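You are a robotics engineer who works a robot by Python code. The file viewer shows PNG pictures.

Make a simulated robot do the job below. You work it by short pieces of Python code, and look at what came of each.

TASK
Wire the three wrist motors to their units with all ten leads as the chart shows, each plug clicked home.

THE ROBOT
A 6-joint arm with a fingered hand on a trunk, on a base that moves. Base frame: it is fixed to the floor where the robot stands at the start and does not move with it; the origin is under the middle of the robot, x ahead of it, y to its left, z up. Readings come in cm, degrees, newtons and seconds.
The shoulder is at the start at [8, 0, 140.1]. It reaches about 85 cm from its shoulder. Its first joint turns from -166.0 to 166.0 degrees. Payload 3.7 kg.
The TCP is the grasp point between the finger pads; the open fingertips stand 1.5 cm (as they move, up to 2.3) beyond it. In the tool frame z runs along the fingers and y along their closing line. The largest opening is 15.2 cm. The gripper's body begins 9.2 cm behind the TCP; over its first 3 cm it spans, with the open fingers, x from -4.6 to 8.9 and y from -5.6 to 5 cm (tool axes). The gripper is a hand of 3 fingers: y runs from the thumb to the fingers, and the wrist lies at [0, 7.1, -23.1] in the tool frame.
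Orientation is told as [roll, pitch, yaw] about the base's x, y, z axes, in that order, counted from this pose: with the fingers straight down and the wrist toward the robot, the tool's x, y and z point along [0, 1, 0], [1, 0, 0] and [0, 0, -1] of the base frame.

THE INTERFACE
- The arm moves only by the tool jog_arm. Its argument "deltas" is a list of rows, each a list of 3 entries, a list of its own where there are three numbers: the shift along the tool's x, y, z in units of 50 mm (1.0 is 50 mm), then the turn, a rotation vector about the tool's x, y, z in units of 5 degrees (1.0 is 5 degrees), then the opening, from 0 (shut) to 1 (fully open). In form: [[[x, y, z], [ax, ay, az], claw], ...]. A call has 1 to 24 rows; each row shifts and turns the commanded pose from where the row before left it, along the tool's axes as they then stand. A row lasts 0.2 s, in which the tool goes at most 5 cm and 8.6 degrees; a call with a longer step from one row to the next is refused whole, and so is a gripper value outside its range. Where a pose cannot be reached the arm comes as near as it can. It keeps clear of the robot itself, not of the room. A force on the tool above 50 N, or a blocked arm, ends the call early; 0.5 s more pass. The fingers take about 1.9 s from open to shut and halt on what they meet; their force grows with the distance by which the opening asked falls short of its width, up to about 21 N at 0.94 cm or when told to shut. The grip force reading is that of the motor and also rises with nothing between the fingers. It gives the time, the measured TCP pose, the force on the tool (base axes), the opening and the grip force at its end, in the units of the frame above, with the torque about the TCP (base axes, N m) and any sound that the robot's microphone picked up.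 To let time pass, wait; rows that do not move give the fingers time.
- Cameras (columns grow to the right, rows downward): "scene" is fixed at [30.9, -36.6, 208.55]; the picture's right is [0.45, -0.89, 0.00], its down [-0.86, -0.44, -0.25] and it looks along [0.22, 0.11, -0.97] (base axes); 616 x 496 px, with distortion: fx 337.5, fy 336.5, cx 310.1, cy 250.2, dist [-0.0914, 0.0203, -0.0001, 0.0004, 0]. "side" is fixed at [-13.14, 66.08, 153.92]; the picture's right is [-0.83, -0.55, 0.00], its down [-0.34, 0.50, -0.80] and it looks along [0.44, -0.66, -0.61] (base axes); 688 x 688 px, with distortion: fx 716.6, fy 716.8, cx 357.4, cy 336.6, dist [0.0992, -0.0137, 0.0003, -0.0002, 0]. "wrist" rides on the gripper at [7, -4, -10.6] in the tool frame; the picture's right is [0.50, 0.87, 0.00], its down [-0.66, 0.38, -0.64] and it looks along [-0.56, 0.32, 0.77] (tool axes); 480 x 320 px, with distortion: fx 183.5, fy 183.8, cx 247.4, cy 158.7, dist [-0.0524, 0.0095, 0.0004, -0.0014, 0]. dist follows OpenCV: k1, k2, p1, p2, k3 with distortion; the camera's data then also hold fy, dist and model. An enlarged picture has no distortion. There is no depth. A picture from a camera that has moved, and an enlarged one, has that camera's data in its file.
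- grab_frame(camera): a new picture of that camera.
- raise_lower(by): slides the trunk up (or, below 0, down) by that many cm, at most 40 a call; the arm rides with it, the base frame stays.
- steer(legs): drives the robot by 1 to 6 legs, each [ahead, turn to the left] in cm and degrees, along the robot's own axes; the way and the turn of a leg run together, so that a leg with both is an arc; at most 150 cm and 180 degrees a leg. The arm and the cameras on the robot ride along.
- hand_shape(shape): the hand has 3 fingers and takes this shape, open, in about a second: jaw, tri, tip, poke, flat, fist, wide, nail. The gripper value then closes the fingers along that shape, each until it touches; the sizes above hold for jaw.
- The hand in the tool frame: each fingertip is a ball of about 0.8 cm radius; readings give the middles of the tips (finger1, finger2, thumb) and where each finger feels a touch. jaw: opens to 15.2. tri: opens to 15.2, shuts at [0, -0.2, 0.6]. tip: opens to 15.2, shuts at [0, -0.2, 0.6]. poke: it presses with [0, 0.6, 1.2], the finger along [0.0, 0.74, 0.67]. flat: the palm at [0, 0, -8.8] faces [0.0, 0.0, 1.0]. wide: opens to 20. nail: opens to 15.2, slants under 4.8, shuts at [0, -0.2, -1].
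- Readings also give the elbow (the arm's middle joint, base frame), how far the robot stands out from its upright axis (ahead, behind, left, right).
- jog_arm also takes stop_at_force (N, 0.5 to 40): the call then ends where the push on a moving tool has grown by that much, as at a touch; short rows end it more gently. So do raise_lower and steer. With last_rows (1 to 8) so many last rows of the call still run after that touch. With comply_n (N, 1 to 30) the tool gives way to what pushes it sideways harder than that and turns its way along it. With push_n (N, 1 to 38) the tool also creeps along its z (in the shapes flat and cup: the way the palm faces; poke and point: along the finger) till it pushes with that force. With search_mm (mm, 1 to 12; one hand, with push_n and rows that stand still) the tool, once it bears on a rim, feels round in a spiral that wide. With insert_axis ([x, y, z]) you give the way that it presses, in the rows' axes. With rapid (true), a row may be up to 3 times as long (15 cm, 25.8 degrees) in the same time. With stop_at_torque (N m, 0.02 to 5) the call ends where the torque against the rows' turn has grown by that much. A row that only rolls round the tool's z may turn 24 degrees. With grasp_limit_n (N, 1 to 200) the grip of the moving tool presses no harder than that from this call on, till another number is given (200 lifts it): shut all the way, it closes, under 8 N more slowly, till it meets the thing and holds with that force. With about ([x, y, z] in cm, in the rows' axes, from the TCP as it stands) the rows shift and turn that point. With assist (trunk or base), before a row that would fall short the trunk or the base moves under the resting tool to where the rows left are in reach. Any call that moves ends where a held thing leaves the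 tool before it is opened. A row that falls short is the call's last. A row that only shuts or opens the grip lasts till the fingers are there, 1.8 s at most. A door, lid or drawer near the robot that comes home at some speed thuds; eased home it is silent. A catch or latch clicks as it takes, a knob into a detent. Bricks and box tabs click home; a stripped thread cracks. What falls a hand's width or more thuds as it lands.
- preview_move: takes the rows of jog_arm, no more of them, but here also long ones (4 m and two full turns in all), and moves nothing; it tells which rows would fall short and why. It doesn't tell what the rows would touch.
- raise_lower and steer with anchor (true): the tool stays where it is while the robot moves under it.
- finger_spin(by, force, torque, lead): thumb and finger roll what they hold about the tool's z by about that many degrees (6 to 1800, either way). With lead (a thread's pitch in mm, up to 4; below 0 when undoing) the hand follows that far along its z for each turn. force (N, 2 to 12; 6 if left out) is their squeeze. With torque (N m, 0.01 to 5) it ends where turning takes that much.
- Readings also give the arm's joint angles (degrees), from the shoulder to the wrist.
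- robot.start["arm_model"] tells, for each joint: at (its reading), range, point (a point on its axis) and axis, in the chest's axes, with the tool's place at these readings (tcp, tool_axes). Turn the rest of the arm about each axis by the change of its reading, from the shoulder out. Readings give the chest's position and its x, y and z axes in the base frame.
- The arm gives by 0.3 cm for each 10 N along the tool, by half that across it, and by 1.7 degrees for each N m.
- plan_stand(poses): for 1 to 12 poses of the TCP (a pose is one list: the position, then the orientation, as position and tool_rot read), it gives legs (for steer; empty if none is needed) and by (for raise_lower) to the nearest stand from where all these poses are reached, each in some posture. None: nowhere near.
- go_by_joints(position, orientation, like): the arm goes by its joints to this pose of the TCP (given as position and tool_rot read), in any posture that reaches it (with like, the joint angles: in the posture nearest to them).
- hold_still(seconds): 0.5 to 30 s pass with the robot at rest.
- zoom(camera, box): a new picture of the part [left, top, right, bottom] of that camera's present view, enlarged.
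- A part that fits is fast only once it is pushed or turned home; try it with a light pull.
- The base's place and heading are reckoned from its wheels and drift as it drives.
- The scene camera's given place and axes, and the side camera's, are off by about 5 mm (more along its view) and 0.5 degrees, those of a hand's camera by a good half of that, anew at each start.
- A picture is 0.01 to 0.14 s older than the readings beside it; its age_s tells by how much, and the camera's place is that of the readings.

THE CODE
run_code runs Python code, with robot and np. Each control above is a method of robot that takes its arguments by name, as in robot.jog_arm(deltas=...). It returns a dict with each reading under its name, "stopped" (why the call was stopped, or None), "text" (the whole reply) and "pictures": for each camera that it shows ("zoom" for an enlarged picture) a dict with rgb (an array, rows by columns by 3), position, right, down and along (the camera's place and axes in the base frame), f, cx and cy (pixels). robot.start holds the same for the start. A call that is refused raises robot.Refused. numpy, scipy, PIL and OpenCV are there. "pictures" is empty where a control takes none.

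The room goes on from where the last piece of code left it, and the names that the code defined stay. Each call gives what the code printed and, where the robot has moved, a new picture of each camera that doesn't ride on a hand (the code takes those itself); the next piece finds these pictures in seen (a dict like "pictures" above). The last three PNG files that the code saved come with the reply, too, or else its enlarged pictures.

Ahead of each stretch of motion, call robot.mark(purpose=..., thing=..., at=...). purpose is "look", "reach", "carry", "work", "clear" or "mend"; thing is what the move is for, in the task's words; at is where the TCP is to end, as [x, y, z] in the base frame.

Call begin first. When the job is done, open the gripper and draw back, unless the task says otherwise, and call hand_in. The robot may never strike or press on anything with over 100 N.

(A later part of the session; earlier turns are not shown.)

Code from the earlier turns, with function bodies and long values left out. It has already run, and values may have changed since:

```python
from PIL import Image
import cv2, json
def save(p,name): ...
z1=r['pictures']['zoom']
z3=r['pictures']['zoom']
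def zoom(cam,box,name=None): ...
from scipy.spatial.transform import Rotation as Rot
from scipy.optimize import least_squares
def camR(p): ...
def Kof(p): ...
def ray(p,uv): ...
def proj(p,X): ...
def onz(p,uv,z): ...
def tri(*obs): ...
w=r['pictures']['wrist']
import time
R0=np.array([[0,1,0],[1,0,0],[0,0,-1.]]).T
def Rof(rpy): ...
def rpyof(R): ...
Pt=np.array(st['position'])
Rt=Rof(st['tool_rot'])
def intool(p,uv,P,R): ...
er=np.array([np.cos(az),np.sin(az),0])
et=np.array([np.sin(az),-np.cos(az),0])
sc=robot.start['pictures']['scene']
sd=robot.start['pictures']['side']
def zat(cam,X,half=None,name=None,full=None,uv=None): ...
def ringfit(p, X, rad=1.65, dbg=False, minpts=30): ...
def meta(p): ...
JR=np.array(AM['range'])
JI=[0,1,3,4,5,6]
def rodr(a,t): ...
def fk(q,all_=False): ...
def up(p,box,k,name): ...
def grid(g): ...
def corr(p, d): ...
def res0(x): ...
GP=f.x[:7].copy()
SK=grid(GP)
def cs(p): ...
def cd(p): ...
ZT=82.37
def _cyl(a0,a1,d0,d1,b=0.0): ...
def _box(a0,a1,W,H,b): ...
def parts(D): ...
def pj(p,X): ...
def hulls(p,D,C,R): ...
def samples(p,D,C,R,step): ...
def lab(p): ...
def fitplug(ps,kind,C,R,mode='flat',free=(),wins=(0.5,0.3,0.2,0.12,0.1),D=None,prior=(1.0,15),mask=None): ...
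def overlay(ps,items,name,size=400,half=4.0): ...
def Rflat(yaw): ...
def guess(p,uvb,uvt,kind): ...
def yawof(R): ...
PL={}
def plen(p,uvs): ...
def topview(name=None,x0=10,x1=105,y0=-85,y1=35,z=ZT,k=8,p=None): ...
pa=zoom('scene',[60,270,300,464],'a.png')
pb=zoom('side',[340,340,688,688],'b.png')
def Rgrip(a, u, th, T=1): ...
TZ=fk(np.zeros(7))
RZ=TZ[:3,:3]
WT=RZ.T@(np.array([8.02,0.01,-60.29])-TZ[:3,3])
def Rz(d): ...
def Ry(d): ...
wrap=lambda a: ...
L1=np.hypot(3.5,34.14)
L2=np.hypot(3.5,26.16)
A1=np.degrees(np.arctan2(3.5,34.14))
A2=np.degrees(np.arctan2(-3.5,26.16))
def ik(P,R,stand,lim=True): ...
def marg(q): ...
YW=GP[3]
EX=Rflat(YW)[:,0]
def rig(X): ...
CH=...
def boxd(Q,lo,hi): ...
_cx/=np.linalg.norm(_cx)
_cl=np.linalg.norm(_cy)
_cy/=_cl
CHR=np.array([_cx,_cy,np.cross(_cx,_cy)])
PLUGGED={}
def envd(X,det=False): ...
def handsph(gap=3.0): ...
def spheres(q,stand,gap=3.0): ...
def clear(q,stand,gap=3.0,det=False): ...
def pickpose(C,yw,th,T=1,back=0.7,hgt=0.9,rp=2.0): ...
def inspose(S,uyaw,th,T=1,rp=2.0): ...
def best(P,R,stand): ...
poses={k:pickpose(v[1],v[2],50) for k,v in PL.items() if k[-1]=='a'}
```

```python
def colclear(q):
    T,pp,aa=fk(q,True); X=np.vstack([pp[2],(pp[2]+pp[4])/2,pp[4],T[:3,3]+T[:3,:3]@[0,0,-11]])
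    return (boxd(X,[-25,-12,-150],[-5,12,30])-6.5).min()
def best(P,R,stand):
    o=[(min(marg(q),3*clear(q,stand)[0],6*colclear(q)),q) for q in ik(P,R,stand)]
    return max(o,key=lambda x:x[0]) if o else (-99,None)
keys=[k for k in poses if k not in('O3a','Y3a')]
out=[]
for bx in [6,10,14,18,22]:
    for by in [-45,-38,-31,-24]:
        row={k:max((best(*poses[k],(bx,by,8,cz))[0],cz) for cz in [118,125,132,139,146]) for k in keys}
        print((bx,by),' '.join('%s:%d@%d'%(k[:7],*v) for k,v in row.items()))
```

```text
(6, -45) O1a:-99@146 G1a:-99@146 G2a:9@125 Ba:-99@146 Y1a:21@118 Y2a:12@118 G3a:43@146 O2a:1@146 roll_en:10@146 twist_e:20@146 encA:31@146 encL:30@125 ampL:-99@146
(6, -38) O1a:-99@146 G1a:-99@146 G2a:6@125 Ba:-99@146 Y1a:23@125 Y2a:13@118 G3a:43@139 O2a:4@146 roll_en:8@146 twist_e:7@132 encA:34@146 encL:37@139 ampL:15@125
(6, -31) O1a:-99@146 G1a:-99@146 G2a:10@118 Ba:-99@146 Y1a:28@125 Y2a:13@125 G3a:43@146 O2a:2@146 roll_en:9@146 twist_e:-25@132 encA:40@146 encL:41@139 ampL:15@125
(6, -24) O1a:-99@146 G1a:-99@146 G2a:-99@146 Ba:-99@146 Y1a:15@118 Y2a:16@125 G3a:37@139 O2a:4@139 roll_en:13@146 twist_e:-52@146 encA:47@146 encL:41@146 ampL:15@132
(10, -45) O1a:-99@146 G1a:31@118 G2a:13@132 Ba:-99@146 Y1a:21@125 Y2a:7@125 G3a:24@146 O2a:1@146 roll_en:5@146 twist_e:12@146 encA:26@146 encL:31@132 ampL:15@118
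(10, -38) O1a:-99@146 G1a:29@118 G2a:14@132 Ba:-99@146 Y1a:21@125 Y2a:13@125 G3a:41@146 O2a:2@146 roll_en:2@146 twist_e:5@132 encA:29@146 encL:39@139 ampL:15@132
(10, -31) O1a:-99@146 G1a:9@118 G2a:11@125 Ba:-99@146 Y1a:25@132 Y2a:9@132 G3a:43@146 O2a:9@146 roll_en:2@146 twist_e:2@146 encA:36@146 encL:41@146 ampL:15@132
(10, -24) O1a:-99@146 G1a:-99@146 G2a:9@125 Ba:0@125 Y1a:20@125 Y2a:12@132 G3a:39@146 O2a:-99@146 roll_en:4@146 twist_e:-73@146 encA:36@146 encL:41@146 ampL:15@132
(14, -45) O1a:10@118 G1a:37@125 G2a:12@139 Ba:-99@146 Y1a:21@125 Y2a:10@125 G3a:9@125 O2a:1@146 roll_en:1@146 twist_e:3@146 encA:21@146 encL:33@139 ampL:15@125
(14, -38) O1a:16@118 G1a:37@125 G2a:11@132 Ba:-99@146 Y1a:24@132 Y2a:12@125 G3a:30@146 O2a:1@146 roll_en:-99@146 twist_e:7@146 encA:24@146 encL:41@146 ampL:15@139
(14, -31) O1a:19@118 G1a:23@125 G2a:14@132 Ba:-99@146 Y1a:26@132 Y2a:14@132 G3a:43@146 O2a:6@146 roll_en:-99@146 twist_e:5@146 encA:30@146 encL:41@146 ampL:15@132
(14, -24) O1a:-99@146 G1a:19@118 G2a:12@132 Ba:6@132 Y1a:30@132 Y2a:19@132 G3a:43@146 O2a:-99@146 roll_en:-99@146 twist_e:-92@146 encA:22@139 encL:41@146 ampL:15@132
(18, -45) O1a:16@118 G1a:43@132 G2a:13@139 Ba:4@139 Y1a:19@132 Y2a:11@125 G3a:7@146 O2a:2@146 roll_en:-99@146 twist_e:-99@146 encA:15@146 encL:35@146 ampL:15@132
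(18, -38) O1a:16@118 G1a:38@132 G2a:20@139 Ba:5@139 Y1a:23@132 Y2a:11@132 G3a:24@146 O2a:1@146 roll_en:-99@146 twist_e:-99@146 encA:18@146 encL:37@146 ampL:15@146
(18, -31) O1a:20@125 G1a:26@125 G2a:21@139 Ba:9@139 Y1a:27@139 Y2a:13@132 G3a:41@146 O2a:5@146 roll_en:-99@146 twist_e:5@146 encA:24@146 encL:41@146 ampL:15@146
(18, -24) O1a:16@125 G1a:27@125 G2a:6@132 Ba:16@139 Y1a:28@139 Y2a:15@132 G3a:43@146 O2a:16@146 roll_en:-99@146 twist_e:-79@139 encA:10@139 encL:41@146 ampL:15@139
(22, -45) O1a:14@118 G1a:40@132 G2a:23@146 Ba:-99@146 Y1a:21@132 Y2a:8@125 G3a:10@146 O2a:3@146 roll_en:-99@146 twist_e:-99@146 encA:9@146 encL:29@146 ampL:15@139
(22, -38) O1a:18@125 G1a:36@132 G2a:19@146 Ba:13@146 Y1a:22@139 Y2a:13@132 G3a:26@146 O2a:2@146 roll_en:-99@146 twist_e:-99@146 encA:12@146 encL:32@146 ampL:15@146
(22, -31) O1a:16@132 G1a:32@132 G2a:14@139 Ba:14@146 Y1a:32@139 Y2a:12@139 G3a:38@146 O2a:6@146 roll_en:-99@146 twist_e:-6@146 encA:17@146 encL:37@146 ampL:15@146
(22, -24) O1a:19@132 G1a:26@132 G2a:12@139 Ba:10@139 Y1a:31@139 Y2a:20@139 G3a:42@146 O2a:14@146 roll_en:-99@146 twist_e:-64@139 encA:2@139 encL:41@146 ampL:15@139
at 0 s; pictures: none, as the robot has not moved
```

```python
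for stand2 in [(19,-29,8),(14,-31,8),(8,-29,8),(2,-29,8)]:
    print(stand2)
    for k in ['roll_enc','bend_enc','twist_enc','encA','encC']:
        row=[]
        for uy in range(0,360,45):
            b=max([(best(*inspose(SK[k],YW+uy,55),stand2+(cz,)),cz) for cz in [125,132,139,146]],key=lambda x:x[0][0]); row.append('%d:%d@%d'%(uy,b[0][0],b[1]))
        print('  ',k,' '.join(row))
stand=(19,-29,8,140)
for k in ['G3a','Ba','G2a','G1a','encL']: print(k,best(*poses[k],stand))
for k in ['twist_enc','bend_enc','roll_enc']:
    for uy in (0,180): print(k,uy,ik(*inspose(SK[k],YW+uy,55),stand,lim=False))
```

```text
(19, -29, 8)
   roll_enc 0:1@146 45:-99@125 90:-99@125 135:-99@125 180:-99@125 225:27@146 270:2@146 315:24@146
   bend_enc 0:-99@125 45:-99@125 90:-99@125 135:-99@125 180:-99@125 225:15@146 270:0@146 315:4@146
   twist_enc 0:-99@125 45:-99@125 90:-99@125 135:-99@125 180:8@146 225:15@146 270:2@146 315:-99@125
   encA 0:-99@125 45:-99@125 90:-99@125 135:-99@125 180:23@146 225:1@132 270:28@146 315:10@146
   encC 0:-99@125 45:-99@125 90:-99@125 135:-99@125 180:37@146 225:23@139 270:30@146 315:12@139
(14, -31, 8)
   roll_enc 0:2@146 45:2@146 90:-99@125 135:-99@125 180:-99@125 225:21@146 270:-20@146 315:28@146
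   bend_enc 0:-99@125 45:-99@125 90:-99@125 135:-99@125 180:0@146 225:-27@139 270:-8@132 315:9@146
   twist_enc 0:-99@125 45:-99@125 90:-99@125 135:-99@125 180:5@146 225:4@146 270:14@146 315:-99@125
   encA 0:-99@125 45:-99@125 90:-99@125 135:-99@125 180:30@146 225:19@139 270:27@146 315:16@146
   encC 0:-99@125 45:-99@125 90:-99@125 135:6@146 180:41@146 225:25@139 270:33@146 315:13@132
(8, -29, 8)
   roll_enc 0:2@146 45:-99@125 90:-99@125 135:-99@125 180:6@146 225:4@132 270:4@139 315:23@146
   bend_enc 0:-99@125 45:-99@125 90:-99@125 135:-99@125 180:11@139 225:-55@146 270:16@139 315:7@146
   twist_enc 0:-99@125 45:-99@125 90:-99@125 135:-99@125 180:2@146 225:-3@132 270:18@146 315:-99@125
   encA 0:-99@125 45:-99@125 90:-99@125 135:0@146 180:40@146 225:19@139 270:32@146 315:12@139
   encC 0:-99@125 45:-99@125 90:-99@125 135:6@139 180:41@146 225:18@139 270:28@139 315:-99@125
(2, -29, 8)
   roll_enc 0:-99@125 45:-99@125 90:-99@125 135:-99@125 180:17@146 225:9@132 270:23@146 315:23@146
   bend_enc 0:-99@125 45:-99@125 90:-99@125 135:-99@125 180:14@139 225:-11@132 270:37@146 315:10@146
   twist_enc 0:-99@125 45:-99@125 90:-99@125 135:4@146 180:-13@132 225:5@139 270:24@146 315:1@146
   encA 0:-99@125 45:-99@125 90:-99@125 135:9@146 180:46@146 225:19@132 270:38@146 315:7@125
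   encC 0:-99@125 45:-99@125 90:-99@125 135:6@132 180:41@146 225:18@132 270:27@132 315:-99@125
G3a (np.float64(28.79022911450237), array([ 74.28,  -4.57,   0.  ,  94.05,  31.69, -59.61,  49.06]))
Ba (np.float64(11.793896915692827), array([  14.55,   28.71,    0.  ,   47.15,  -32.72, -103.21, -130.78]))
G2a (np.float64(21.31619673958963), array([  29.3 ,   33.72,    0.  ,   37.85,  -42.2 ,  -82.4 , -150.68]))
G1a (-99, None)
encL (np.float64(30.827329020338578), array([-28.57,   9.23,   0.  , 100.56, -56.82, -79.32, -84.88]))
twist_enc 0 [array([  11.42,    6.24,    0.  ,   97.92,   59.75, -152.34,  102.8 ]), array([  11.42,    6.24,    0.  ,   97.92, -120.25,  152.34,  -77.2 ]), array([-168.58,  -88.87,    0.  ,   97.92, -150.95,  -55.68,   28.77]), array([-168.58,  -88.87,    0.  ,   97.92,   29.05,   55.68, -151.23])]
twist_enc 180 [array([-109.54,  -42.53,    0.  ,  133.56,  -48.23, -139.82,  -22.65]), array([-109.54,  -42.53,    0.  ,  133.56,  131.77,  139.82,  157.35]), array([ 70.46, -63.73,   0.  , 133.56,  72.12, -30.37, 128.41]), array([  70.46,  -63.73,    0.  ,  133.56, -107.88,   30.37,  -51.59])]
bend_enc 0 [array([  -7.64,    5.49,    0.  ,   98.85,   66.84, -135.81,  117.22]), array([  -7.64,    5.49,    0.  ,   98.85, -113.16,  135.81,  -62.78]), array([ 172.36,  -88.85,    0.  ,   98.85, -130.12,  -56.94,   25.13]), array([ 172.36,  -88.85,    0.  ,   98.85,   49.88,   56.94, -154.87])]
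bend_enc 180 [array([ -96.92,  -22.41,    0.  ,  125.12,  -65.2 , -135.64,  -47.45]), array([-96.92, -22.41,   0.  , 125.12, 114.8 , 135.64, 132.55]), array([ 83.08, -79.18,   0.  , 125.12, 100.84, -40.26,  85.6 ]), array([ 83.08, -79.18,   0.  , 125.12, -79.16,  40.26, -94.4 ])]
roll_enc 0 [array([ -25.27,   10.66,    0.  ,   92.06,   66.77, -119.4 ,  123.84]), array([ -25.27,   10.66,    0.  ,   92.06, -113.23,  119.4 ,  -56.16]), array([ 154.73,  -88.76,    0.  ,   92.06, -115.22,  -62.24,   30.32]), array([ 154.73,  -88.76,    0.  ,   92.06,   64.78,   62.24, -149.68])]
roll_enc 180 [array([ -94.31,   -3.62,    0.  ,  109.38,  -68.38, -134.52,  -52.83]), array([-94.31,  -3.62,   0.  , 109.38, 111.62, 134.52, 127.17]), array([ 85.69, -87.52,   0.  , 109.38, 120.79, -50.5 ,  54.56]), array([  85.69,  -87.52,    0.  ,  109.38,  -59.21,   50.5 , -125.44])]
at 0 s; pictures: none, as the robot has not moved
```

```python
def bz(P,R,s2,czs=(120,126,132,139,146)):
    b=max([(best(P,R,tuple(s2)+(cz,)),cz) for cz in czs],key=lambda x:x[0][0]); return b[0][0],b[1],b[0][1]
for s2 in [(4,-36,8),(8,-36,8),(12,-36,8),(12,-28,8),(16,-36,8),(20,-36,8),(20,-28,8)]:
    print(s2)
    for T in (0,1):
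        print('  T',T,'pick',' '.join('%s:%d@%d'%((k,)+bz(*pickpose(PL[k][1],PL[k][2],47,T),s2)[:2]) for k in ['O1a','G1a','G2a','G2b','Ba','Bb','Y1a','Y2a','G3b','O2a']))
        print('      ins',' '.join('%s:%d@%d'%((k,)+bz(*inspose(SK[k],YW+180,56,T),s2)[:2]) for k in ['roll_enc','bend_enc','twist_enc','encA','encC','encL','ampL']),'far',' '.join('%d@%d'%bz(*inspose(SK[k],YW,56,T),s2)[:2] for k in ['roll_enc','bend_enc','twist_enc','encC','encL']))
```

```text
(4, -36, 8)
  T 0 pick O1a:-99@120 G1a:-99@120 G2a:-99@120 G2b:-99@120 Ba:-99@120 Bb:-99@120 Y1a:-99@120 Y2a:-99@120 G3b:22@139 O2a:5@139
      ins roll_enc:7@146 bend_enc:3@146 twist_enc:3@146 encA:6@146 encC:21@146 encL:9@132 ampL:-99@120 far 25@146 12@146 -99@120 -99@120 -99@120
  T 1 pick O1a:-99@120 G1a:-99@120 G2a:11@120 G2b:10@126 Ba:-99@120 Bb:-99@120 Y1a:24@120 Y2a:14@120 G3b:45@146 O2a:7@146
      ins roll_enc:11@146 bend_enc:19@146 twist_enc:7@132 encA:38@146 encC:41@139 encL:36@132 ampL:15@126 far 5@139 -99@120 -99@120 -99@120 -99@120
(8, -36, 8)
  T 0 pick O1a:-99@120 G1a:17@120 G2a:-99@120 G2b:-99@120 Ba:-99@120 Bb:-99@120 Y1a:-99@120 Y2a:-99@120 G3b:22@139 O2a:5@139
      ins roll_enc:6@146 bend_enc:4@146 twist_enc:1@146 encA:2@146 encC:15@146 encL:11@139 ampL:12@132 far 24@146 15@146 -99@120 -99@120 -99@120
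  T 1 pick O1a:-99@120 G1a:-99@120 G2a:11@126 G2b:11@132 Ba:-99@120 Bb:6@132 Y1a:26@126 Y2a:12@126 G3b:45@146 O2a:3@146
      ins roll_enc:5@146 bend_enc:11@146 twist_enc:1@132 encA:33@146 encC:42@146 encL:42@139 ampL:15@132 far 1@139 -99@120 -99@120 -99@120 -99@120
(12, -36, 8)
  T 0 pick O1a:-99@120 G1a:21@126 G2a:-99@120 G2b:-99@120 Ba:-99@120 Bb:-99@120 Y1a:13@120 Y2a:-99@120 G3b:22@139 O2a:3@139
      ins roll_enc:6@146 bend_enc:5@146 twist_enc:-19@146 encA:0@146 encC:9@146 encL:18@146 ampL:14@139 far 21@146 16@146 1@146 -99@120 -99@120
  T 1 pick O1a:-99@120 G1a:29@120 G2a:15@132 G2b:18@139 Ba:-99@120 Bb:7@139 Y1a:26@132 Y2a:13@126 G3b:45@146 O2a:1@146
      ins roll_enc:-99@120 bend_enc:3@146 twist_enc:1@132 encA:28@146 encC:39@146 encL:42@146 ampL:15@132 far 10@146 -99@120 -99@120 -99@120 -99@120
(12, -28, 8)
  T 0 pick O1a:-99@120 G1a:13@126 G2a:-99@120 G2b:-99@120 Ba:-99@120 Bb:-99@120 Y1a:4@120 Y2a:3@120 G3b:21@139 O2a:-99@120
      ins roll_enc:5@146 bend_enc:-12@146 twist_enc:-32@146 encA:-99@120 encC:5@146 encL:11@146 ampL:18@146 far 16@146 6@146 -99@120 0@132 -99@120
  T 1 pick O1a:-99@120 G1a:-99@120 G2a:16@132 G2b:0@132 Ba:5@132 Bb:3@132 Y1a:32@132 Y2a:15@132 G3b:45@146 O2a:10@146
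      ins roll_enc:-99@120 bend_enc:8@146 twist_enc:7@146 encA:36@146 encC:42@146 encL:42@146 ampL:15@132 far -99@120 -99@120 -99@120 -99@120 -99@120
(16, -36, 8)
  T 0 pick O1a:-99@120 G1a:20@132 G2a:-99@120 G2b:-99@120 Ba:-99@120 Bb:-99@120 Y1a:14@126 Y2a:1@132 G3b:22@139 O2a:1@139
      ins roll_enc:6@146 bend_enc:6@146 twist_enc:-34@146 encA:-99@120 encC:5@146 encL:11@146 ampL:22@146 far 18@146 15@146 3@146 8@132 -99@120
  T 1 pick O1a:20@120 G1a:37@126 G2a:24@139 G2b:11@139 Ba:8@139 Bb:5@139 Y1a:25@132 Y2a:12@132 G3b:40@146 O2a:1@146
      ins roll_enc:-99@120 bend_enc:-99@120 twist_enc:2@146 encA:22@146 encC:34@146 encL:40@146 ampL:15@146 far 9@146 -99@120 -99@120 -99@120 -99@120
(20, -36, 8)
  T 0 pick O1a:-99@120 G1a:22@132 G2a:-99@120 G2b:-99@120 Ba:-99@120 Bb:-99@120 Y1a:15@132 Y2a:-99@120 G3b:22@146 O2a:-99@120
      ins roll_enc:7@146 bend_enc:8@146 twist_enc:-36@146 encA:-99@120 encC:2@146 encL:6@146 ampL:15@146 far 16@146 13@146 6@146 10@139 9@132
  T 1 pick O1a:19@126 G1a:40@132 G2a:19@139 G2b:20@146 Ba:13@146 Bb:19@146 Y1a:25@139 Y2a:14@132 G3b:32@146 O2a:2@146
      ins roll_enc:-99@120 bend_enc:-99@120 twist_enc:-99@120 encA:16@146 encC:29@146 encL:35@146 ampL:15@146 far 11@146 -99@120 -99@120 -99@120 -99@120
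(20, -28, 8)
  T 0 pick O1a:-99@120 G1a:18@132 G2a:-99@120 G2b:-99@120 Ba:-99@120 Bb:-99@120 Y1a:12@132 Y2a:7@132 G3b:22@146 O2a:-99@120
      ins roll_enc:7@146 bend_enc:-9@146 twist_enc:-77@146 encA:-99@120 encC:-99@120 encL:2@146 ampL:7@146 far 13@146 14@146 -99@120 2@146 1@139
  T 1 pick O1a:17@126 G1a:25@126 G2a:15@139 G2b:9@146 Ba:9@146 Bb:11@146 Y1a:36@139 Y2a:16@139 G3b:44@146 O2a:8@146
      ins roll_enc:-99@120 bend_enc:-99@120 twist_enc:-9@146 encA:18@146 encC:37@146 encL:41@146 ampL:15@139 far 0@146 -99@120 -99@120 -99@120 -99@120
at 0 s; pictures: none, as the robot has not moved
```

```python
def bestn(P,R,stand):
    o=[(min(marg(q),3*clear(q,stand)[0],6*colclear(q)),q) for q in ik(P,R,stand) if q[1]+q[3]*0.43>0]
    return max(o,key=lambda x:x[0]) if o else (-99,None)
def bz(P,R,s2,czs=(120,126,132,139,146)):
    b=max([(bestn(P,R,tuple(s2)+(cz,)),cz) for cz in czs],key=lambda x:x[0][0]); return b[0][0],b[1],b[0][1]
for t in [0,8,16,24,30,36]:
    s2=(20-t*EX[0],-32-t*EX[1],YW); print(np.round(s2,1))
    for k in ['G3b','O2a','G2a','Ba']:
        print('    ',k,bz(*pickpose(PL[k][1],PL[k][2],48,1),s2))
    for k in ['roll_enc','bend_enc','twist_enc','encA']:
        print('    ',k,bz(*inspose(SK[k],YW+180,56,1),s2))
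```

```text
[ 20.  -32.    8.4]
     G3b (np.float64(41.29199715851912), 146, array([ 65.74,  -4.3 ,   0.  ,  81.48,  31.86, -46.19,  51.49]))
     O2a (np.float64(5.084023480044138), 146, array([  66.42,    5.79,    0.  ,   69.77,  -23.3 , -109.92, -112.74]))
     G2a (np.float64(17.47740230590216), 139, array([  26.9 ,   25.01,    0.  ,   57.08,  -40.53,  -90.61, -154.52]))
     Ba (np.float64(5.785313099732043), 146, array([  11.05,   34.58,    0.  ,   21.79,  -30.06,  -86.7 , -116.45]))
     roll_enc (-99, 120, None)
     bend_enc (-99, 120, None)
     twist_enc (-99, 120, None)
     encA (np.float64(20.17821711078342), 146, array([-51.71,  -8.5 ,   0.  , 108.31, -63.3 , -94.82, -65.61]))
[ 12.1 -33.2   8.4]
     G3b (np.float64(44.7847398820135), 146, array([ 51.6 ,   2.98,   0.  ,  73.28,  22.16, -39.06,  69.01]))
     O2a (np.float64(4.047965735508598), 146, array([  54.45,   13.62,    0.  ,   58.96,  -15.57, -110.95, -100.1 ]))
     G2a (np.float64(18.306144039399044), 132, array([  22.77,   39.65,    0.  ,   46.  ,  -40.04,  -95.98, -153.69]))
     Ba (np.float64(1.4297204914246038), 132, array([   9.29,   38.69,    0.  ,   47.86,  -32.06, -113.57, -130.68]))
     roll_enc (-99, 120, None)
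     bend_enc (np.float64(4.497048010637442), 146, array([ -73.22,  -15.84,    0.  ,  108.12,  -61.85, -110.5 ,  -48.78]))
     twist_enc (np.float64(-13.501007006312374), 146, array([-55.25, -32.68,   0.  , 117.98, -62.67, -91.37, -51.06]))
     encA (np.float64(30.78977421672269), 146, array([-39.79,   0.88,   0.  ,  98.5 , -61.26, -84.21, -70.69]))
[  4.2 -34.3   8.4]
     G3b (np.float64(42.879187561133364), 146, array([ 41.39,  13.68,   0.  ,  58.88,  13.44, -32.49,  83.1 ]))
     O2a (np.float64(10.801374508087378), 146, array([  45.21,   26.97,    0.  ,   36.85,   -8.87, -104.2 ,  -89.36]))
     G2a (np.float64(9.954616183568579), 120, array([  19.7 ,   61.84,    0.  ,   25.95,  -39.74,  -99.59, -152.71]))
     Ba (np.float64(0.8071446139047396), 120, array([   8.01,   62.91,    0.  ,   23.59,  -31.49, -114.19, -129.46]))
     roll_enc (np.float64(11.553998364834655), 146, array([ -65.52,    6.28,    0.  ,   85.45,  -62.53, -103.45,  -52.04]))
     bend_enc (np.float64(20.656364421157193), 146, array([-54.52,  -9.89,   0.  , 103.12, -63.05, -94.34, -58.45]))
     twist_enc (np.float64(-0.1141092815209852), 132, array([-31.38, -18.74,   0.  , 141.46, -56.83, -89.5 , -94.76]))
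     encA (np.float64(39.17980275214914), 146, array([-31.82,  12.  ,   0.  ,  84.31, -59.96, -75.82, -71.91]))
[ -3.7 -35.5   8.4]
     G3b (np.float64(44.78807277626042), 139, array([ 34.11,  22.06,   0.  ,  61.98,   3.51, -42.85,  97.44]))
     O2a (-99, 120, None)
     G2a (-99, 120, None)
     Ba (-99, 120, None)
     roll_enc (np.float64(22.684372907303782), 146, array([-54.32,  13.53,   0.  ,  75.62, -62.84, -92.32, -54.91]))
     bend_enc (np.float64(32.108974935691165), 146, array([-41.66,  -0.9 ,   0.  ,  94.03, -62.19, -82.89, -64.26]))
     twist_enc (np.float64(25.246343803321587), 139, array([-21.15,  -9.98,   0.  , 118.46, -53.31, -73.77, -88.37]))
     encA (np.float64(47.55610228160633), 146, array([-26.3 ,  25.41,   0.  ,  63.64, -60.9 , -67.44, -68.13]))
[ -9.7 -36.4   8.4]
     G3b (np.float64(44.79001631748943), 132, array([ 29.98,  30.8 ,   0.  ,  62.48,  -0.42, -51.99, 103.37]))
     O2a (-99, 120, None)
     G2a (-99, 120, None)
     Ba (-99, 120, None)
     roll_enc (np.float64(30.475793787483354), 146, array([-47.54,  21.  ,   0.  ,  64.28, -63.18, -84.52, -54.54]))
     bend_enc (np.float64(38.82709873650323), 146, array([-34.93,   7.2 ,   0.  ,  84.28, -61.6 , -76.17, -66.01]))
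     twist_enc (np.float64(44.92956320415888), 146, array([-16.89,  -1.15,   0.  ,  94.31, -56.7 , -61.5 , -77.42]))
     encA (np.float64(43.754253057941085), 139, array([-23.22,  36.17,   0.  ,  59.75, -57.71, -68.3 , -76.22]))
[-15.6 -37.3   8.4]
     G3b (np.float64(37.237009764366135), 126, array([ 26.68,  42.66,   0.  ,  53.24,  -3.07, -54.7 , 107.37]))
     O2a (-99, 120, None)
     G2a (-99, 120, None)
     Ba (-99, 120, None)
     roll_enc (np.float64(30.714031264581294), 146, array([-41.97,  31.24,   0.  ,  46.71, -64.69, -76.34, -50.33]))
     bend_enc (np.float64(44.92048798749187), 146, array([-29.88,  16.51,   0.  ,  71.25, -61.9 , -69.97, -65.08]))
     twist_enc (np.float64(44.93658891403689), 139, array([-14.03,   9.02,   0.  ,  97.13, -50.34, -66.98, -90.88]))
     encA (np.float64(40.78086708623772), 126, array([-20.75,  51.87,   0.  ,  56.78, -53.07, -73.57, -88.75]))
at 0 s; pictures: none, as the robot has not moved
```

```python
def floormap(p,x0=-200,x1=100,y0=-250,y1=100,k=2):
    xs=np.arange(x1,x0,-1/k); ys=np.arange(y1,y0,-1/k); X,Y=np.meshgrid(xs,ys,indexing='ij'); P=np.c_[X.ravel(),Y.ravel(),np.zeros(X.size)]
    uv=pj(p,P).astype(np.float32); c=(P-p['position'])@camR(p).T; uv[(c[:,2]<=0)|(np.hypot(c[:,0],c[:,1])>2*c[:,2])]=-99
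    im=cv2.remap(p['rgb'],uv.reshape(*X.shape,2),None,cv2.INTER_LINEAR)
    for x in range(x0,x1,50): cv2.line(im,(0,(x1-x)*k),(im.shape[1],(x1-x)*k),(255,255,0)); cv2.putText(im,str(x),(0,(x1-x)*k-2),0,.4,(255,255,0))
    for y in range(y0,y1,50): cv2.line(im,((y1-y)*k,0),((y1-y)*k,im.shape[0]),(255,255,0)); cv2.putText(im,str(y),((y1-y)*k+2,12),0,.4,(255,255,0))
    return im
Image.fromarray(np.hstack([floormap(w),floormap(sc)])).save('a.png')
```

```text
at 0 s; pictures: a.png
```

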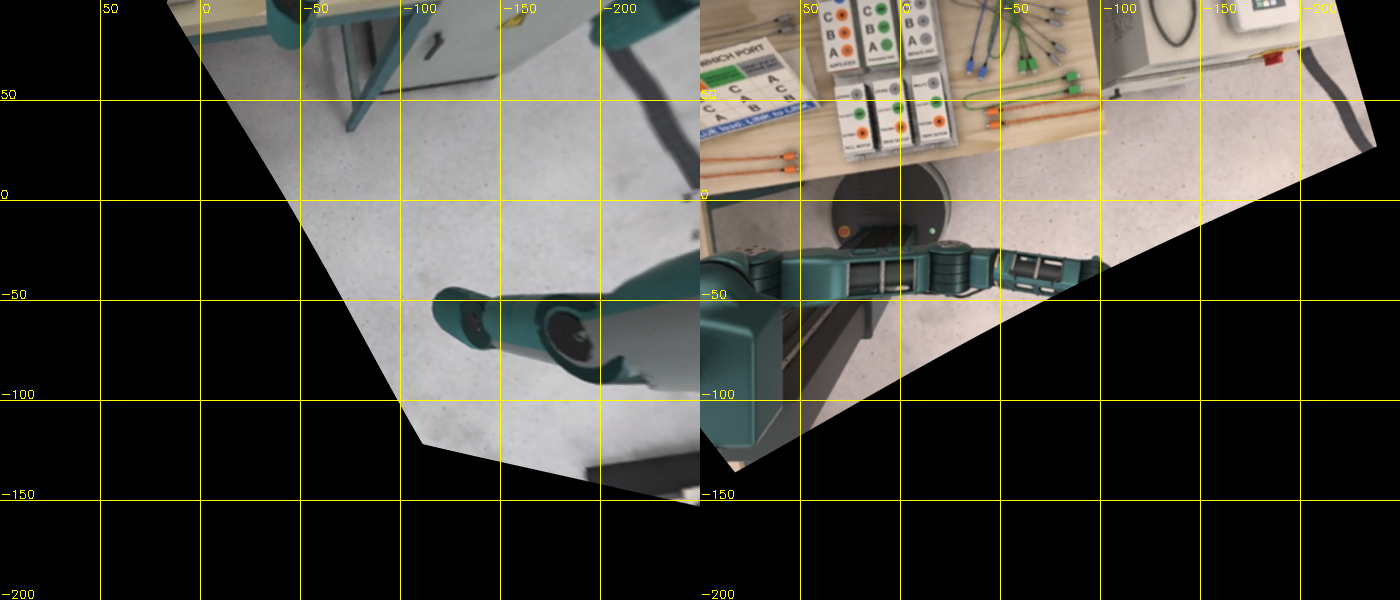

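```python
LOG=[]
def rec(r):
    global ST
    ST=r; LOG.append({k:v for k,v in r.items() if k!='pictures'}); return r
def show(r=None):
    r=r or ST; print('t',r['time'],'P',r['position'],'rot',r['tool_rot'],'F',r['force'],'M',r['moment'],'gap',r['finger_gap'],r['finger_force'],'stop',r['stopped'])
robot.mark(purpose='reach',thing='green lead',at=[50.5,-66,84])
r=rec(robot.steer(legs=[[-7,-90],[40.3,0],[0,98.4]])); print(r['text'])
```

```text
time: 10.3
position: [5.73, -92.23, 112.88]
tool_rot: [0.0, 0.0, 10.9]
force: [-1.1, -0.4, 0.5]
moment: [0.03, 0.01, -0.02]
finger_gap: 15.19
finger_force: 0.0
shape: jaw
fingertips: [[7.33, 4.17, 0.61], [-7.29, 4.19, 0.54], [0.03, -8.44, 0.6]]
joint angles: [91.9, 64.4, 0.0, 49.6, -42.2, -107.1, -107.3]
elbow: [8.53, -65.85, 128.57]
trunk travel left (down, up): [-76.2, 7.8]
robot x, y, heading: [-3.94, -35.29, 10.4]
stands out: [26.8, 26.8, 30.4, 66.1]
chest position: [-4.12, -35.35, 140.08]
chest axes: [[0.9823, 0.1874, -0.0002], [-0.1874, 0.9823, 0.0001], [0.0002, 0.0, 1.0]]
at 10 s; pictures: scene, side
```

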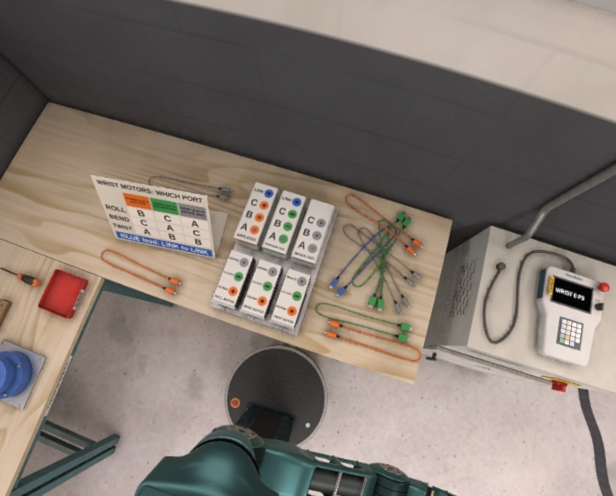

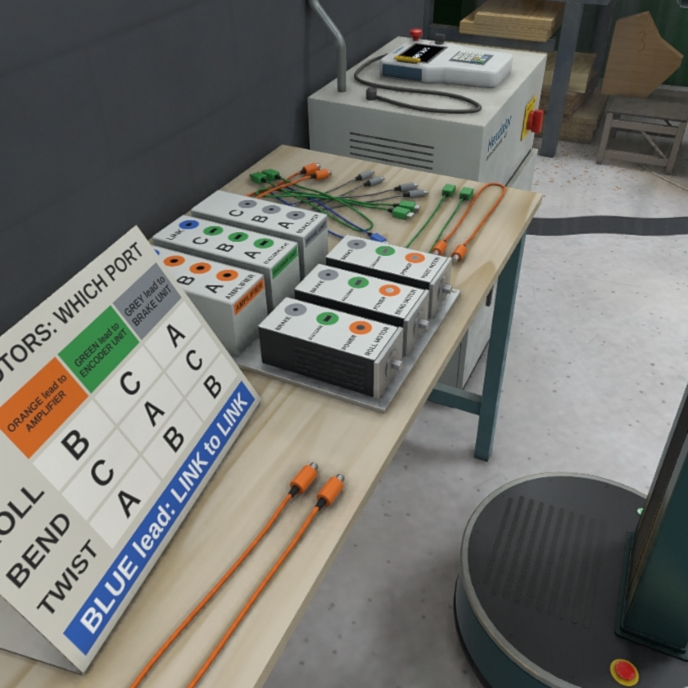

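```python
OFF=dict(R=np.eye(3),t=np.zeros(3))     # world = R*odometry + t
def toW(P,R=None): 
    Pw=OFF['R']@np.array(P,float)+OFF['t']; return Pw if R is None else (Pw,OFF['R']@R)
def toO(P,R=None):
    Po=OFF['R'].T@(np.array(P,float)-OFF['t']); return Po if R is None else (Po,OFF['R'].T@R)
def poseO(r=None):
    r=r or ST; return np.array(r['position'],float),Rof(r['tool_rot'])
def pose(r=None): return toW(*poseO(r))
def standof(r=None):
    r=r or ST; c=toW(r['chest position']); ax=OFF['R']@np.array(r['chest axes'][0]); return (c[0],c[1],float(np.degrees(np.arctan2(ax[1],ax[0]))),c[2])
def qnow(r=None): return np.array((r or ST)['joint angles'],float)
def _rz(d):
    t=np.radians(d);c,s=np.cos(t),np.sin(t);M=np.zeros((len(d),3,3));M[:,0,0]=c;M[:,0,1]=-s;M[:,1,0]=s;M[:,1,1]=c;M[:,2,2]=1;return M
def _ry(d):
    t=np.radians(d);c,s=np.cos(t),np.sin(t);M=np.zeros((len(d),3,3));M[:,0,0]=c;M[:,0,2]=s;M[:,2,0]=-s;M[:,2,2]=c;M[:,1,1]=1;return M
def fkv(Q,stand):
    Q=np.atleast_2d(Q); R1=_rz(-Q[:,0]); R2=R1@_ry(-Q[:,1]); R4=R2@_ry(-Q[:,3]); sh=np.array([8.01,.02,0])
    el=sh+R2@np.array([3.5,0,-34.14]); wr=el+R4@np.array([-3.5,0,-26.16]); R=R4@_rz(-Q[:,4])@_ry(-Q[:,5])@_rz(-Q[:,6])@RZ; P=wr-R@WT
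    Rb=Rz(stand[2]); o=np.array([stand[0],stand[1],stand[3]])
    return P@Rb.T+o,Rb@R,sh@Rb.T+o,el@Rb.T+o,wr@Rb.T+o,np.stack([el,(el+wr)/2,wr,P+R@np.array([0,0,-11.])],1)
def ikn(P,R,stand,qref):
    o=ik(P,R,stand,lim=False)
    if not o: return None
    o=[qref+wrap(q-qref) for q in o]; return min(o,key=lambda q:np.abs(q-qref).sum())
def rigtop(X,extra):
    Q=rig(X); return np.minimum(boxd(Q,[-11.3,-14.2,80],[8.7,17.1,90.4+extra]),boxd(Q,[12.2,-14,80],[35.9,17.1,93.4+extra]))
def bodies(Q,stand,gap,held=None):
    P,R,sh,el,wr,loc=fkv(Q,stand); H=handsph(gap)
    if held is not None: H=np.vstack([H,held])
    A=np.stack([sh+(el-sh)*t for t in (.5,.75,1)]+[el+(wr-el)*t for t in (.25,.5,.75,1)],1)
    X=np.concatenate([A,P[:,None]+np.einsum('nij,kj->nki',R,H[:,:3])],1); rad=np.r_[[6.2]*3,[5.2]*4,H[:,3]]
    return P,R,X,rad,loc
def plan(qa,qb,stand,gap=3.5,held=None,K=12,hm=3.0,extra=6.0,cost=None,init=None):
    t=np.linspace(0,1,K+1)[:,None]; Q0=qa+(qb-qa)*t if init is None else init
    def d_(Q):
        P,R,X,rad,loc=bodies(Q,stand,gap,held); Xf=X.reshape(-1,3)
        return P,R,(envd(Xf).reshape(len(Q),-1)-rad),(rigtop(Xf,extra).reshape(len(Q),-1)-rad),loc
    Pe,_,de,dt,_=d_(np.array([qa,qb])); sg=np.sign(qa[5]) if qa[5]*qb[5]>0 else 0
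    def rs(z):
        Q=Q0.copy(); Q[1:-1,JI]=z.reshape(K-1,6); Qm=np.empty((2*K+1,7)); Qm[::2]=Q; Qm[1::2]=(Q[1:]+Q[:-1])/2
        P,R,d,d2,loc=d_(Qm); Pk,Rk=P[::2],R[::2]
        da=np.linalg.norm(P-Pe[0],axis=1)[:,None]; db=np.linalg.norm(P-Pe[1],axis=1)[:,None]
        need=np.minimum(np.r_[[2.5]*7,[hm]*(d.shape[1]-7)],np.minimum(de[0]+.5*da,de[1]+.5*db)); need2=np.minimum(0,np.minimum(dt[0]+.6*da,dt[1]+.6*db))
        dP=np.diff(Pk,axis=0); dR=np.diff(Rk,axis=0).reshape(K,9)*40; dQ=np.diff(Q,axis=0)
        m=np.minimum(Qm-JR[:,0],JR[:,1]-Qm)[:,JI]; me=np.minimum(np.minimum(m[0],m[-1]),8)
        col=boxd(loc.reshape(-1,3),[-25,-12,-150],[-5,12,30])-7.5
        r=[dP.ravel()/3,dR.ravel()/9,dQ.ravel()/16,np.diff(dP,axis=0).ravel()/2,np.diff(dQ,axis=0).ravel()/8,4*np.maximum(need-d,0).ravel(),2*np.maximum(need2-d2,0).ravel(),np.maximum(me-m,0).ravel(),np.maximum(min(24,qa[3],qb[3])-Qm[:,3],0),3*np.maximum(-col,0),np.maximum(min(15,abs(qa[5]),abs(qb[5]))-sg*Qm[:,5],0)*abs(sg)]
        if cost is not None: r.append(cost(P,R))
        return np.concatenate(r)
    f=least_squares(rs,Q0[1:-1,JI].ravel(),max_nfev=40,x_scale=10)
    Q=Q0.copy(); Q[1:-1,JI]=f.x.reshape(K-1,6); return Q
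from scipy.interpolate import CubicSpline
def resample(Q,stand,vp=3.6,vr=7.0,vq=10.0):
    cs_=CubicSpline(np.linspace(0,1,len(Q)),Q,bc_type='natural'); t=np.linspace(0,1,300); Qd=cs_(t); P,R=fkv(Qd,stand)[:2]
    dr=np.degrees(Rot.from_matrix(np.einsum('nji,njk->nik',R[:-1],R[1:])).magnitude())
    ds=np.maximum(np.maximum(np.linalg.norm(np.diff(P,axis=0),axis=1)/vp,dr/vr),np.abs(np.diff(Qd,axis=0)).max(1)/vq); s=np.r_[0,np.cumsum(ds)]
    n=int(np.ceil(s[-1]+1.2)); wt=np.ones(n); 
    if n>2: wt[0]=.5; wt[-1]=.35
    u=np.r_[0,np.cumsum(wt)]/wt.sum()*s[-1]; return cs_(np.interp(u,s,t))
def rows_from(Ps,Rs,g):
    g=np.broadcast_to(g,(len(Ps)-1,))
    return [[(Rs[i].T@(Ps[i+1]-Ps[i])/5).tolist(),(np.degrees(Rot.from_matrix(Rs[i].T@Rs[i+1]).as_rotvec())/5).tolist(),float(g[i])] for i in range(len(Ps)-1)]
def pathto(P,R,qb=None,frm=None,stand=None,**kw):
    stand=stand or standof(); Pa,Ra,qr=frm if frm is not None else (*pose(),qnow()); qa=ikn(Pa,Ra,stand,qr)
    if qb is None:
        m,qb=bestn(P,R,stand); assert qb is not None,'no ik'
    sp={k:kw.pop(k) for k in ('vp','vr','vq') if k in kw}
    Q=resample(plan(qa,qb,stand,**kw),stand,**sp); Ps,Rs,X,rad,loc=bodies(Q,stand,kw.get('gap',3.5),kw.get('held'))
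    d=envd(X.reshape(-1,3)).reshape(len(Q),-1)-rad
    print('rows',len(Q)-1,'len %.0f'%np.linalg.norm(np.diff(Ps,axis=0),axis=1).sum(),'arm clr %.1f hand clr %.1f'%(d[:,:7].min(),d[:,7:].min()),'margin %.1f'%min(marg(q) for q in Q),'zmax %.0f'%Ps[:,2].max(),'q',Q[0].round(),Q[-1].round())
    return Ps,Rs,Q
G_=lambda gap:gap/15.2
print(standof(),pose()[0],fkv(qnow(),standof())[0])
kind,C,yw=PL['G3b']; Pg,Rg=pickpose(C,yw,48,1,rp=2.2)
t0=time.time(); Ps,Rs,Q=pathto(Pg+[0,0,7]-2*Rg[:,2],Rg,gap=8); print(time.time()-t0); print(np.c_[Ps,Q][::2].round())
rows=rows_from(Ps,Rs,np.linspace(1,G_(3.6),len(Ps))[1:])
print(robot.preview_move(deltas=rows[:24])['text'])
```

```text
(np.float64(-4.12), np.float64(-35.35), 10.800914739333047, np.float64(140.08)) [  5.73 -92.23 112.88] [[  5.72 -92.05 112.86]]
rows 25 len 61 arm clr 18.7 hand clr 3.9 margin 7.9 zmax 113 q [  92.   65.    0.   49.  -42. -107. -107.] [ 35.  20.   0.  81.   2. -60. 100.]
5.469340085983276
[[   6.  -92.  113.   92.   65.    0.   49.  -42. -107. -107.]
 [  10.  -93.  110.   90.   61.    0.   52.  -37. -107.  -95.]
 [  15.  -93.  106.   88.   55.    0.   56.  -30. -107.  -78.]
 [  19.  -92.  103.   85.   49.    0.   60.  -23. -107.  -61.]
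 [  23.  -90.  100.   81.   44.    0.   65.  -17. -107.  -44.]
 [  27.  -88.   98.   77.   39.    0.   69.  -11. -107.  -26.]
 [  31.  -86.   97.   72.   34.    0.   73.   -5. -105.   -7.]
 [  35.  -83.   95.   66.   30.    0.   76.   -0. -101.   11.]
 [  38.  -79.   95.   60.   27.    0.   79.    3.  -95.   30.]
 [  41.  -76.   94.   54.   24.    0.   81.    5.  -88.   47.]
 [  44.  -72.   93.   48.   23.    0.   81.    6.  -80.   64.]
 [  47.  -69.   93.   42.   21.    0.   81.    5.  -71.   81.]
 [  50.  -65.   93.   36.   20.    0.   81.    2.  -61.   97.]]
every row is in reach
fingertips at the last pose, as now bent (base frame): [[51.2, -71.0, 98.8], [42.0, -64.3, 89.6], [56.3, -61.4, 89.2]]
at 10 s; pictures: scene, side
```

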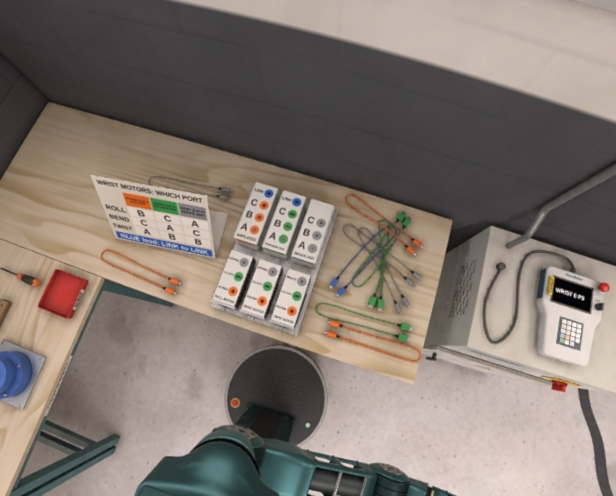

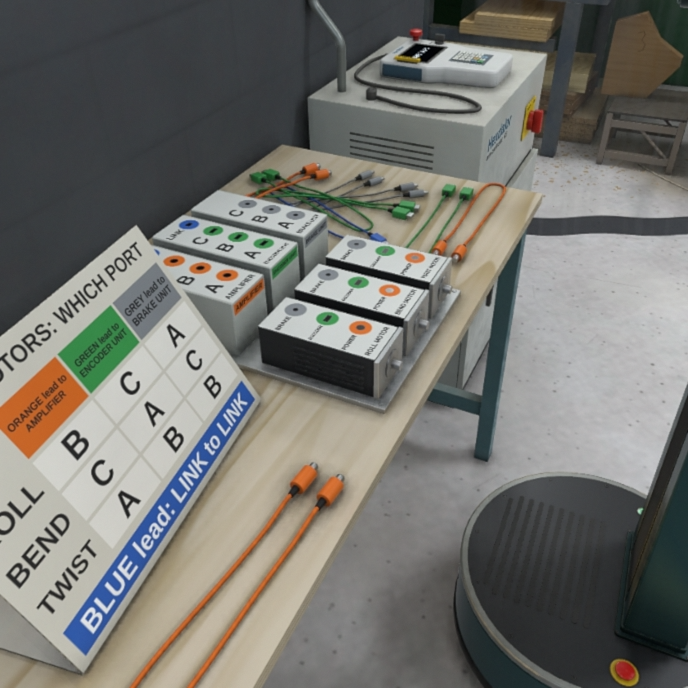

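```python
def blob(p,uv,col,rad=12):
    im=p['rgb'].astype(float); u,v=int(uv[0]),int(uv[1]); sub=im[v-rad:v+rad+1,u-rad:u+rad+1]
    s=sub[...,0]-sub[...,2] if col=='r' else sub[...,1]-sub[...,0]*.3
    wgt=np.clip(s-(s.max()+np.median(s))/2,0,None)>0; yy,xx=np.nonzero(wgt); return np.array([u-rad+xx.mean(),v-rad+yy.mean()])
pn=zoom('scene',[200,340,350,460],'a.png')
e0=onz(cs(pa),blob(pa,(325,209),'r',16),22); l0=onz(cs(pa),blob(pa,(479,293),'g',8),22)
ue=pj(pn,onz(sc,(235,403),22)[None])[0]; ul=pj(pn,onz(sc,(307,425),22)[None])[0]
e1=onz(cs(pn),blob(pn,ue,'r',26),22); l1=onz(cs(pn),blob(pn,ul,'g',14),22)
dy=np.degrees(np.arctan2(*(e1-l1)[[1,0]])-np.arctan2(*(e0-l0)[[1,0]])); print(e0,l0,e1,l1,dy,np.linalg.norm(e0-l0),np.linalg.norm(e1-l1))
print('base now',(e1+l1)/2-Rz(dy)@((e0+l0)/2),'odometry',ST['chest position'])
WCP=np.array([7,-4,-10.6]); WCR=np.array([[.5,.866,0],[-.663,.383,-.643],[-.557,.321,.766]])
def wpred(P,R):
    p=meta(w); p['position']=P+R@WCP; p['right'],p['down'],p['along']=WCR@R.T; return p
for i in range(0,len(Ps),3):
    p=wpred(Ps[i],Rs[i]); X=np.array(list(SK.values())); uv=proj(p,X); c=(X-p['position'])@camR(p).T
    ok=(c[:,2]>0)&(np.hypot(c[:,0],c[:,1])<1.8*c[:,2])&(uv[:,0]>0)&(uv[:,0]<480)&(uv[:,1]>0)&(uv[:,1]<320); print(i,ok.sum(),uv[ok].mean(0) if ok.any() else '')
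```

```text
[-8.87 20.97 22.  ] [ -8.69 -18.36  22.  ] [-15.75 -17.21  22.  ] [ -8.41 -55.88  22.  ] 10.498815454408257 39.33048989378484 39.3601338084053
base now [ -3.21 -36.23   0.  ] odometry [-4.12, -35.35, 140.08]
0 0 
3 0 
6 0 
9 0 
12 0 
15 0 
18 0 
21 0 
24 0
at 10 s; pictures: a.png
```

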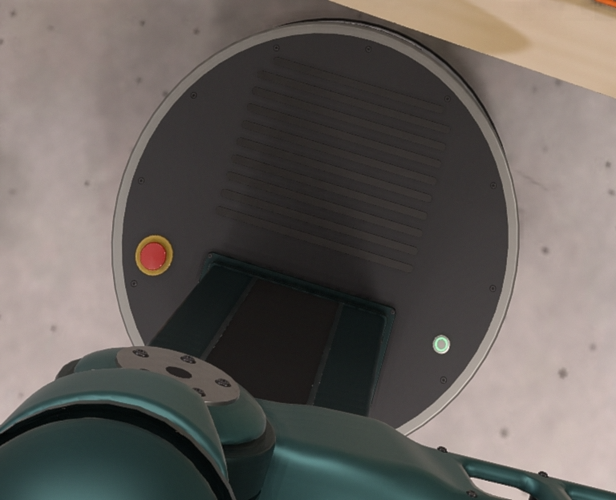

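```python
OFF['t']=np.array([0.6,-0.7,0])
def jog(rows,**kw):
    for i in range(0,len(rows),24):
        r=rec(robot.jog_arm(deltas=rows[i:i+24],**kw))
        if r['stopped']: print('STOPPED:',r['stopped']); break
    return r
def wshot(extra=()):
    w_=robot.grab_frame(camera='wrist')['pictures']['wrist']; return w_
Ps,Rs,Q=pathto(Pg+[0,0,7]-2*Rg[:,2],Rg,gap=8)
gs=np.interp(np.arange(1,len(Ps)),[0,len(Ps)-5],[1,G_(3.6)]); rows=rows_from(Ps,Rs,gs)
robot.mark(purpose='reach',thing='green lead',at=toO(Pg).tolist())
r=jog(rows[:15]); show(); print(pose()[0],Ps[15],qnow(),Q[15])
w1=wshot(); Image.fromarray(w1['rgb']).resize((960,640),Image.LANCZOS).save('a.png'); print(r['pictures'].keys())
```

```text
rows 25 len 61 arm clr 18.6 hand clr 3.9 margin 7.9 zmax 113 q [  92.   65.    0.   49.  -42. -107. -107.] [ 35.  19.   0.  83.   1. -61. 101.]
t 13.9 P [36.23, -80.68, 95.0] rot [6.4, -47.6, -77.3] F [-0.9, -0.2, 0.8] M [0.0, 0.0, 0.0] gap 6.68 0.1 stop None
[ 36.83 -81.38  95.  ] [ 36.81 -81.2   94.96] [ 62.8  27.2   0.   80.    1.1 -98.3  21.2] [ 63.19  27.11   0.    80.03   1.3  -98.45  20.5 ]
dict_keys([])
at 14 s; pictures: scene, side, a.png
```

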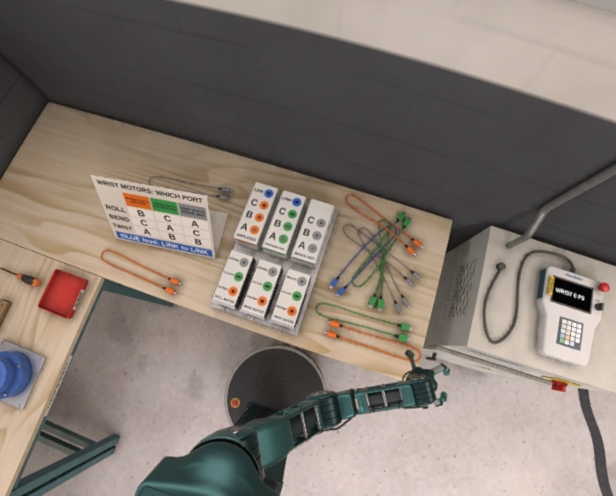

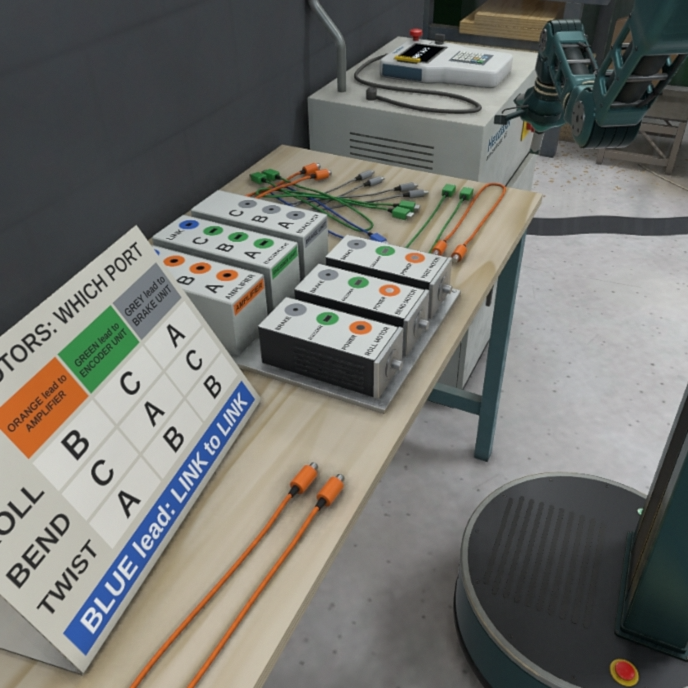

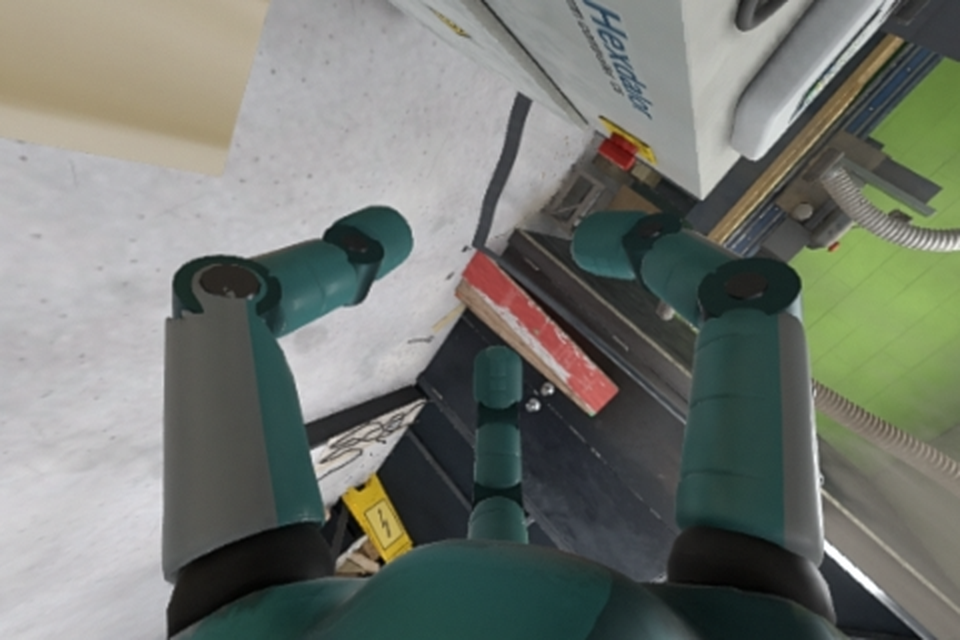

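```python
def fingerpts(w_,r,items):
    P,R=poseO(r)
    for name,uv,off in items:
        o,v=intool(w_,np.array(uv)/2,P,R); t=(off-o@et)/(v@et); X=o+t*v; print(name,round(X@er,2),round(X[2],2))
fingerpts(w1,ST,[('j2',(745,285),1.0),('j3',(652,232),0.8),('tipend',(573,240),0),('j2out',(800,285),0.5),('prox_in',(682,490),0)])
print(ST['fingertips'])
print(R0.shape, [ (Rof(ST['tool_rot']).T@(w1['position']-ST['position'])), camR(w1)@Rof(ST['tool_rot'])])
h=zat('scene',pose()[0]+[0,0,4],name='a.png')
```

```text
j2 6.48 -4.71
j3 5.65 -1.32
tipend 3.43 1.54
j2out 7.46 -4.78
prox_in 3.86 -7.79
[[3.26, 1.96, 0.54], [-3.26, 1.88, 0.52], [0.02, -4.22, 0.65]]
(3, 3) [array([  7.19,  -4.05, -10.61]), array([[ 0.5 ,  0.87, -0.  ],
       [-0.66,  0.38, -0.65],
       [-0.56,  0.32,  0.76]])]
at 14 s; pictures: a.png
```

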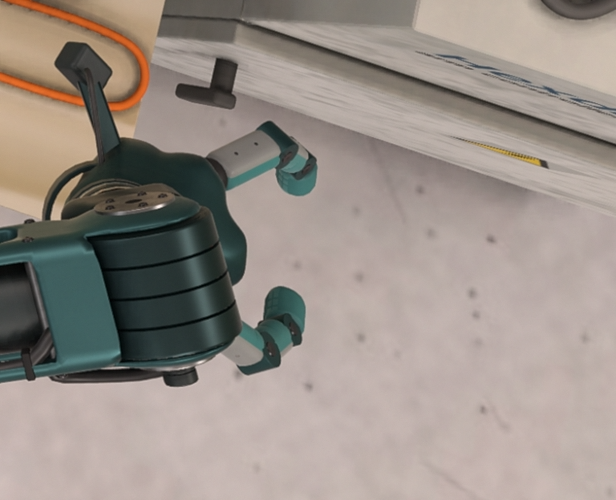

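```python
def handsph(gap=3.0):
    r=gap/2+.8; S=[]; j3=np.interp(r,[.8,3.8,8.4],[2.8,5.65,8.3]); j2=np.interp(r,[.8,3.8,8.4],[5.2,6.5,7.0])
    for az in (30,150,270):
        c,s=np.cos(np.radians(az)),np.sin(np.radians(az))
        for rr,z,rad in [(r,.6,.8),(j3,-1.2,.95),((j2+j3)/2,-2.9,.9),(j2,-4.6,1.15),((j2+3.6)/2,-7,1.15),(3.6,-9.6,1.4)]: S.append((rr*c,rr*s,z,rad))
    S+=[(0,0,-12.5,4.4),(0,1,-16,4.4),(7.4,-4.3,-11.2,1.8),(5.5,-3.2,-13,1.5),(0,4,-19.5,4.4)]
    return np.array(S)
print([round(clear(q,standof(),5)[1],1) for q in Q[15:]])
r=jog(rows[15:]); show(); print(pose()[0],Ps[-1],ST['fingertips'])
w2=wshot(); Image.fromarray(w2['rgb']).resize((960,640),Image.LANCZOS).save('a.png')
h=zat('scene',pose()[0]+[0,5,0],name='b.png'); h2=zat('side',pose()[0]+[0,5,-2],half=80,name='c.png')
```

```text
[np.float64(8.4), np.float64(7.0), np.float64(5.6), np.float64(4.4), np.float64(3.6), np.float64(3.7), np.float64(4.6), np.float64(5.8), np.float64(7.1), np.float64(8.0), np.float64(8.1)]
t 16.4 P [49.76, -63.9, 92.81] rot [43.7, -21.6, -148.8] F [0.2, -0.7, -0.1] M [-0.01, -0.01, 0.0] gap 3.62 0.0 stop None
[ 50.36 -64.6   92.81] [ 50.2  -64.44  92.83] [[2.28, 1.3, 0.62], [-2.31, 1.29, 0.62], [-0.03, -2.56, 0.52]]
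at 16 s; pictures: scene, side, a.png, b.png, c.png
```

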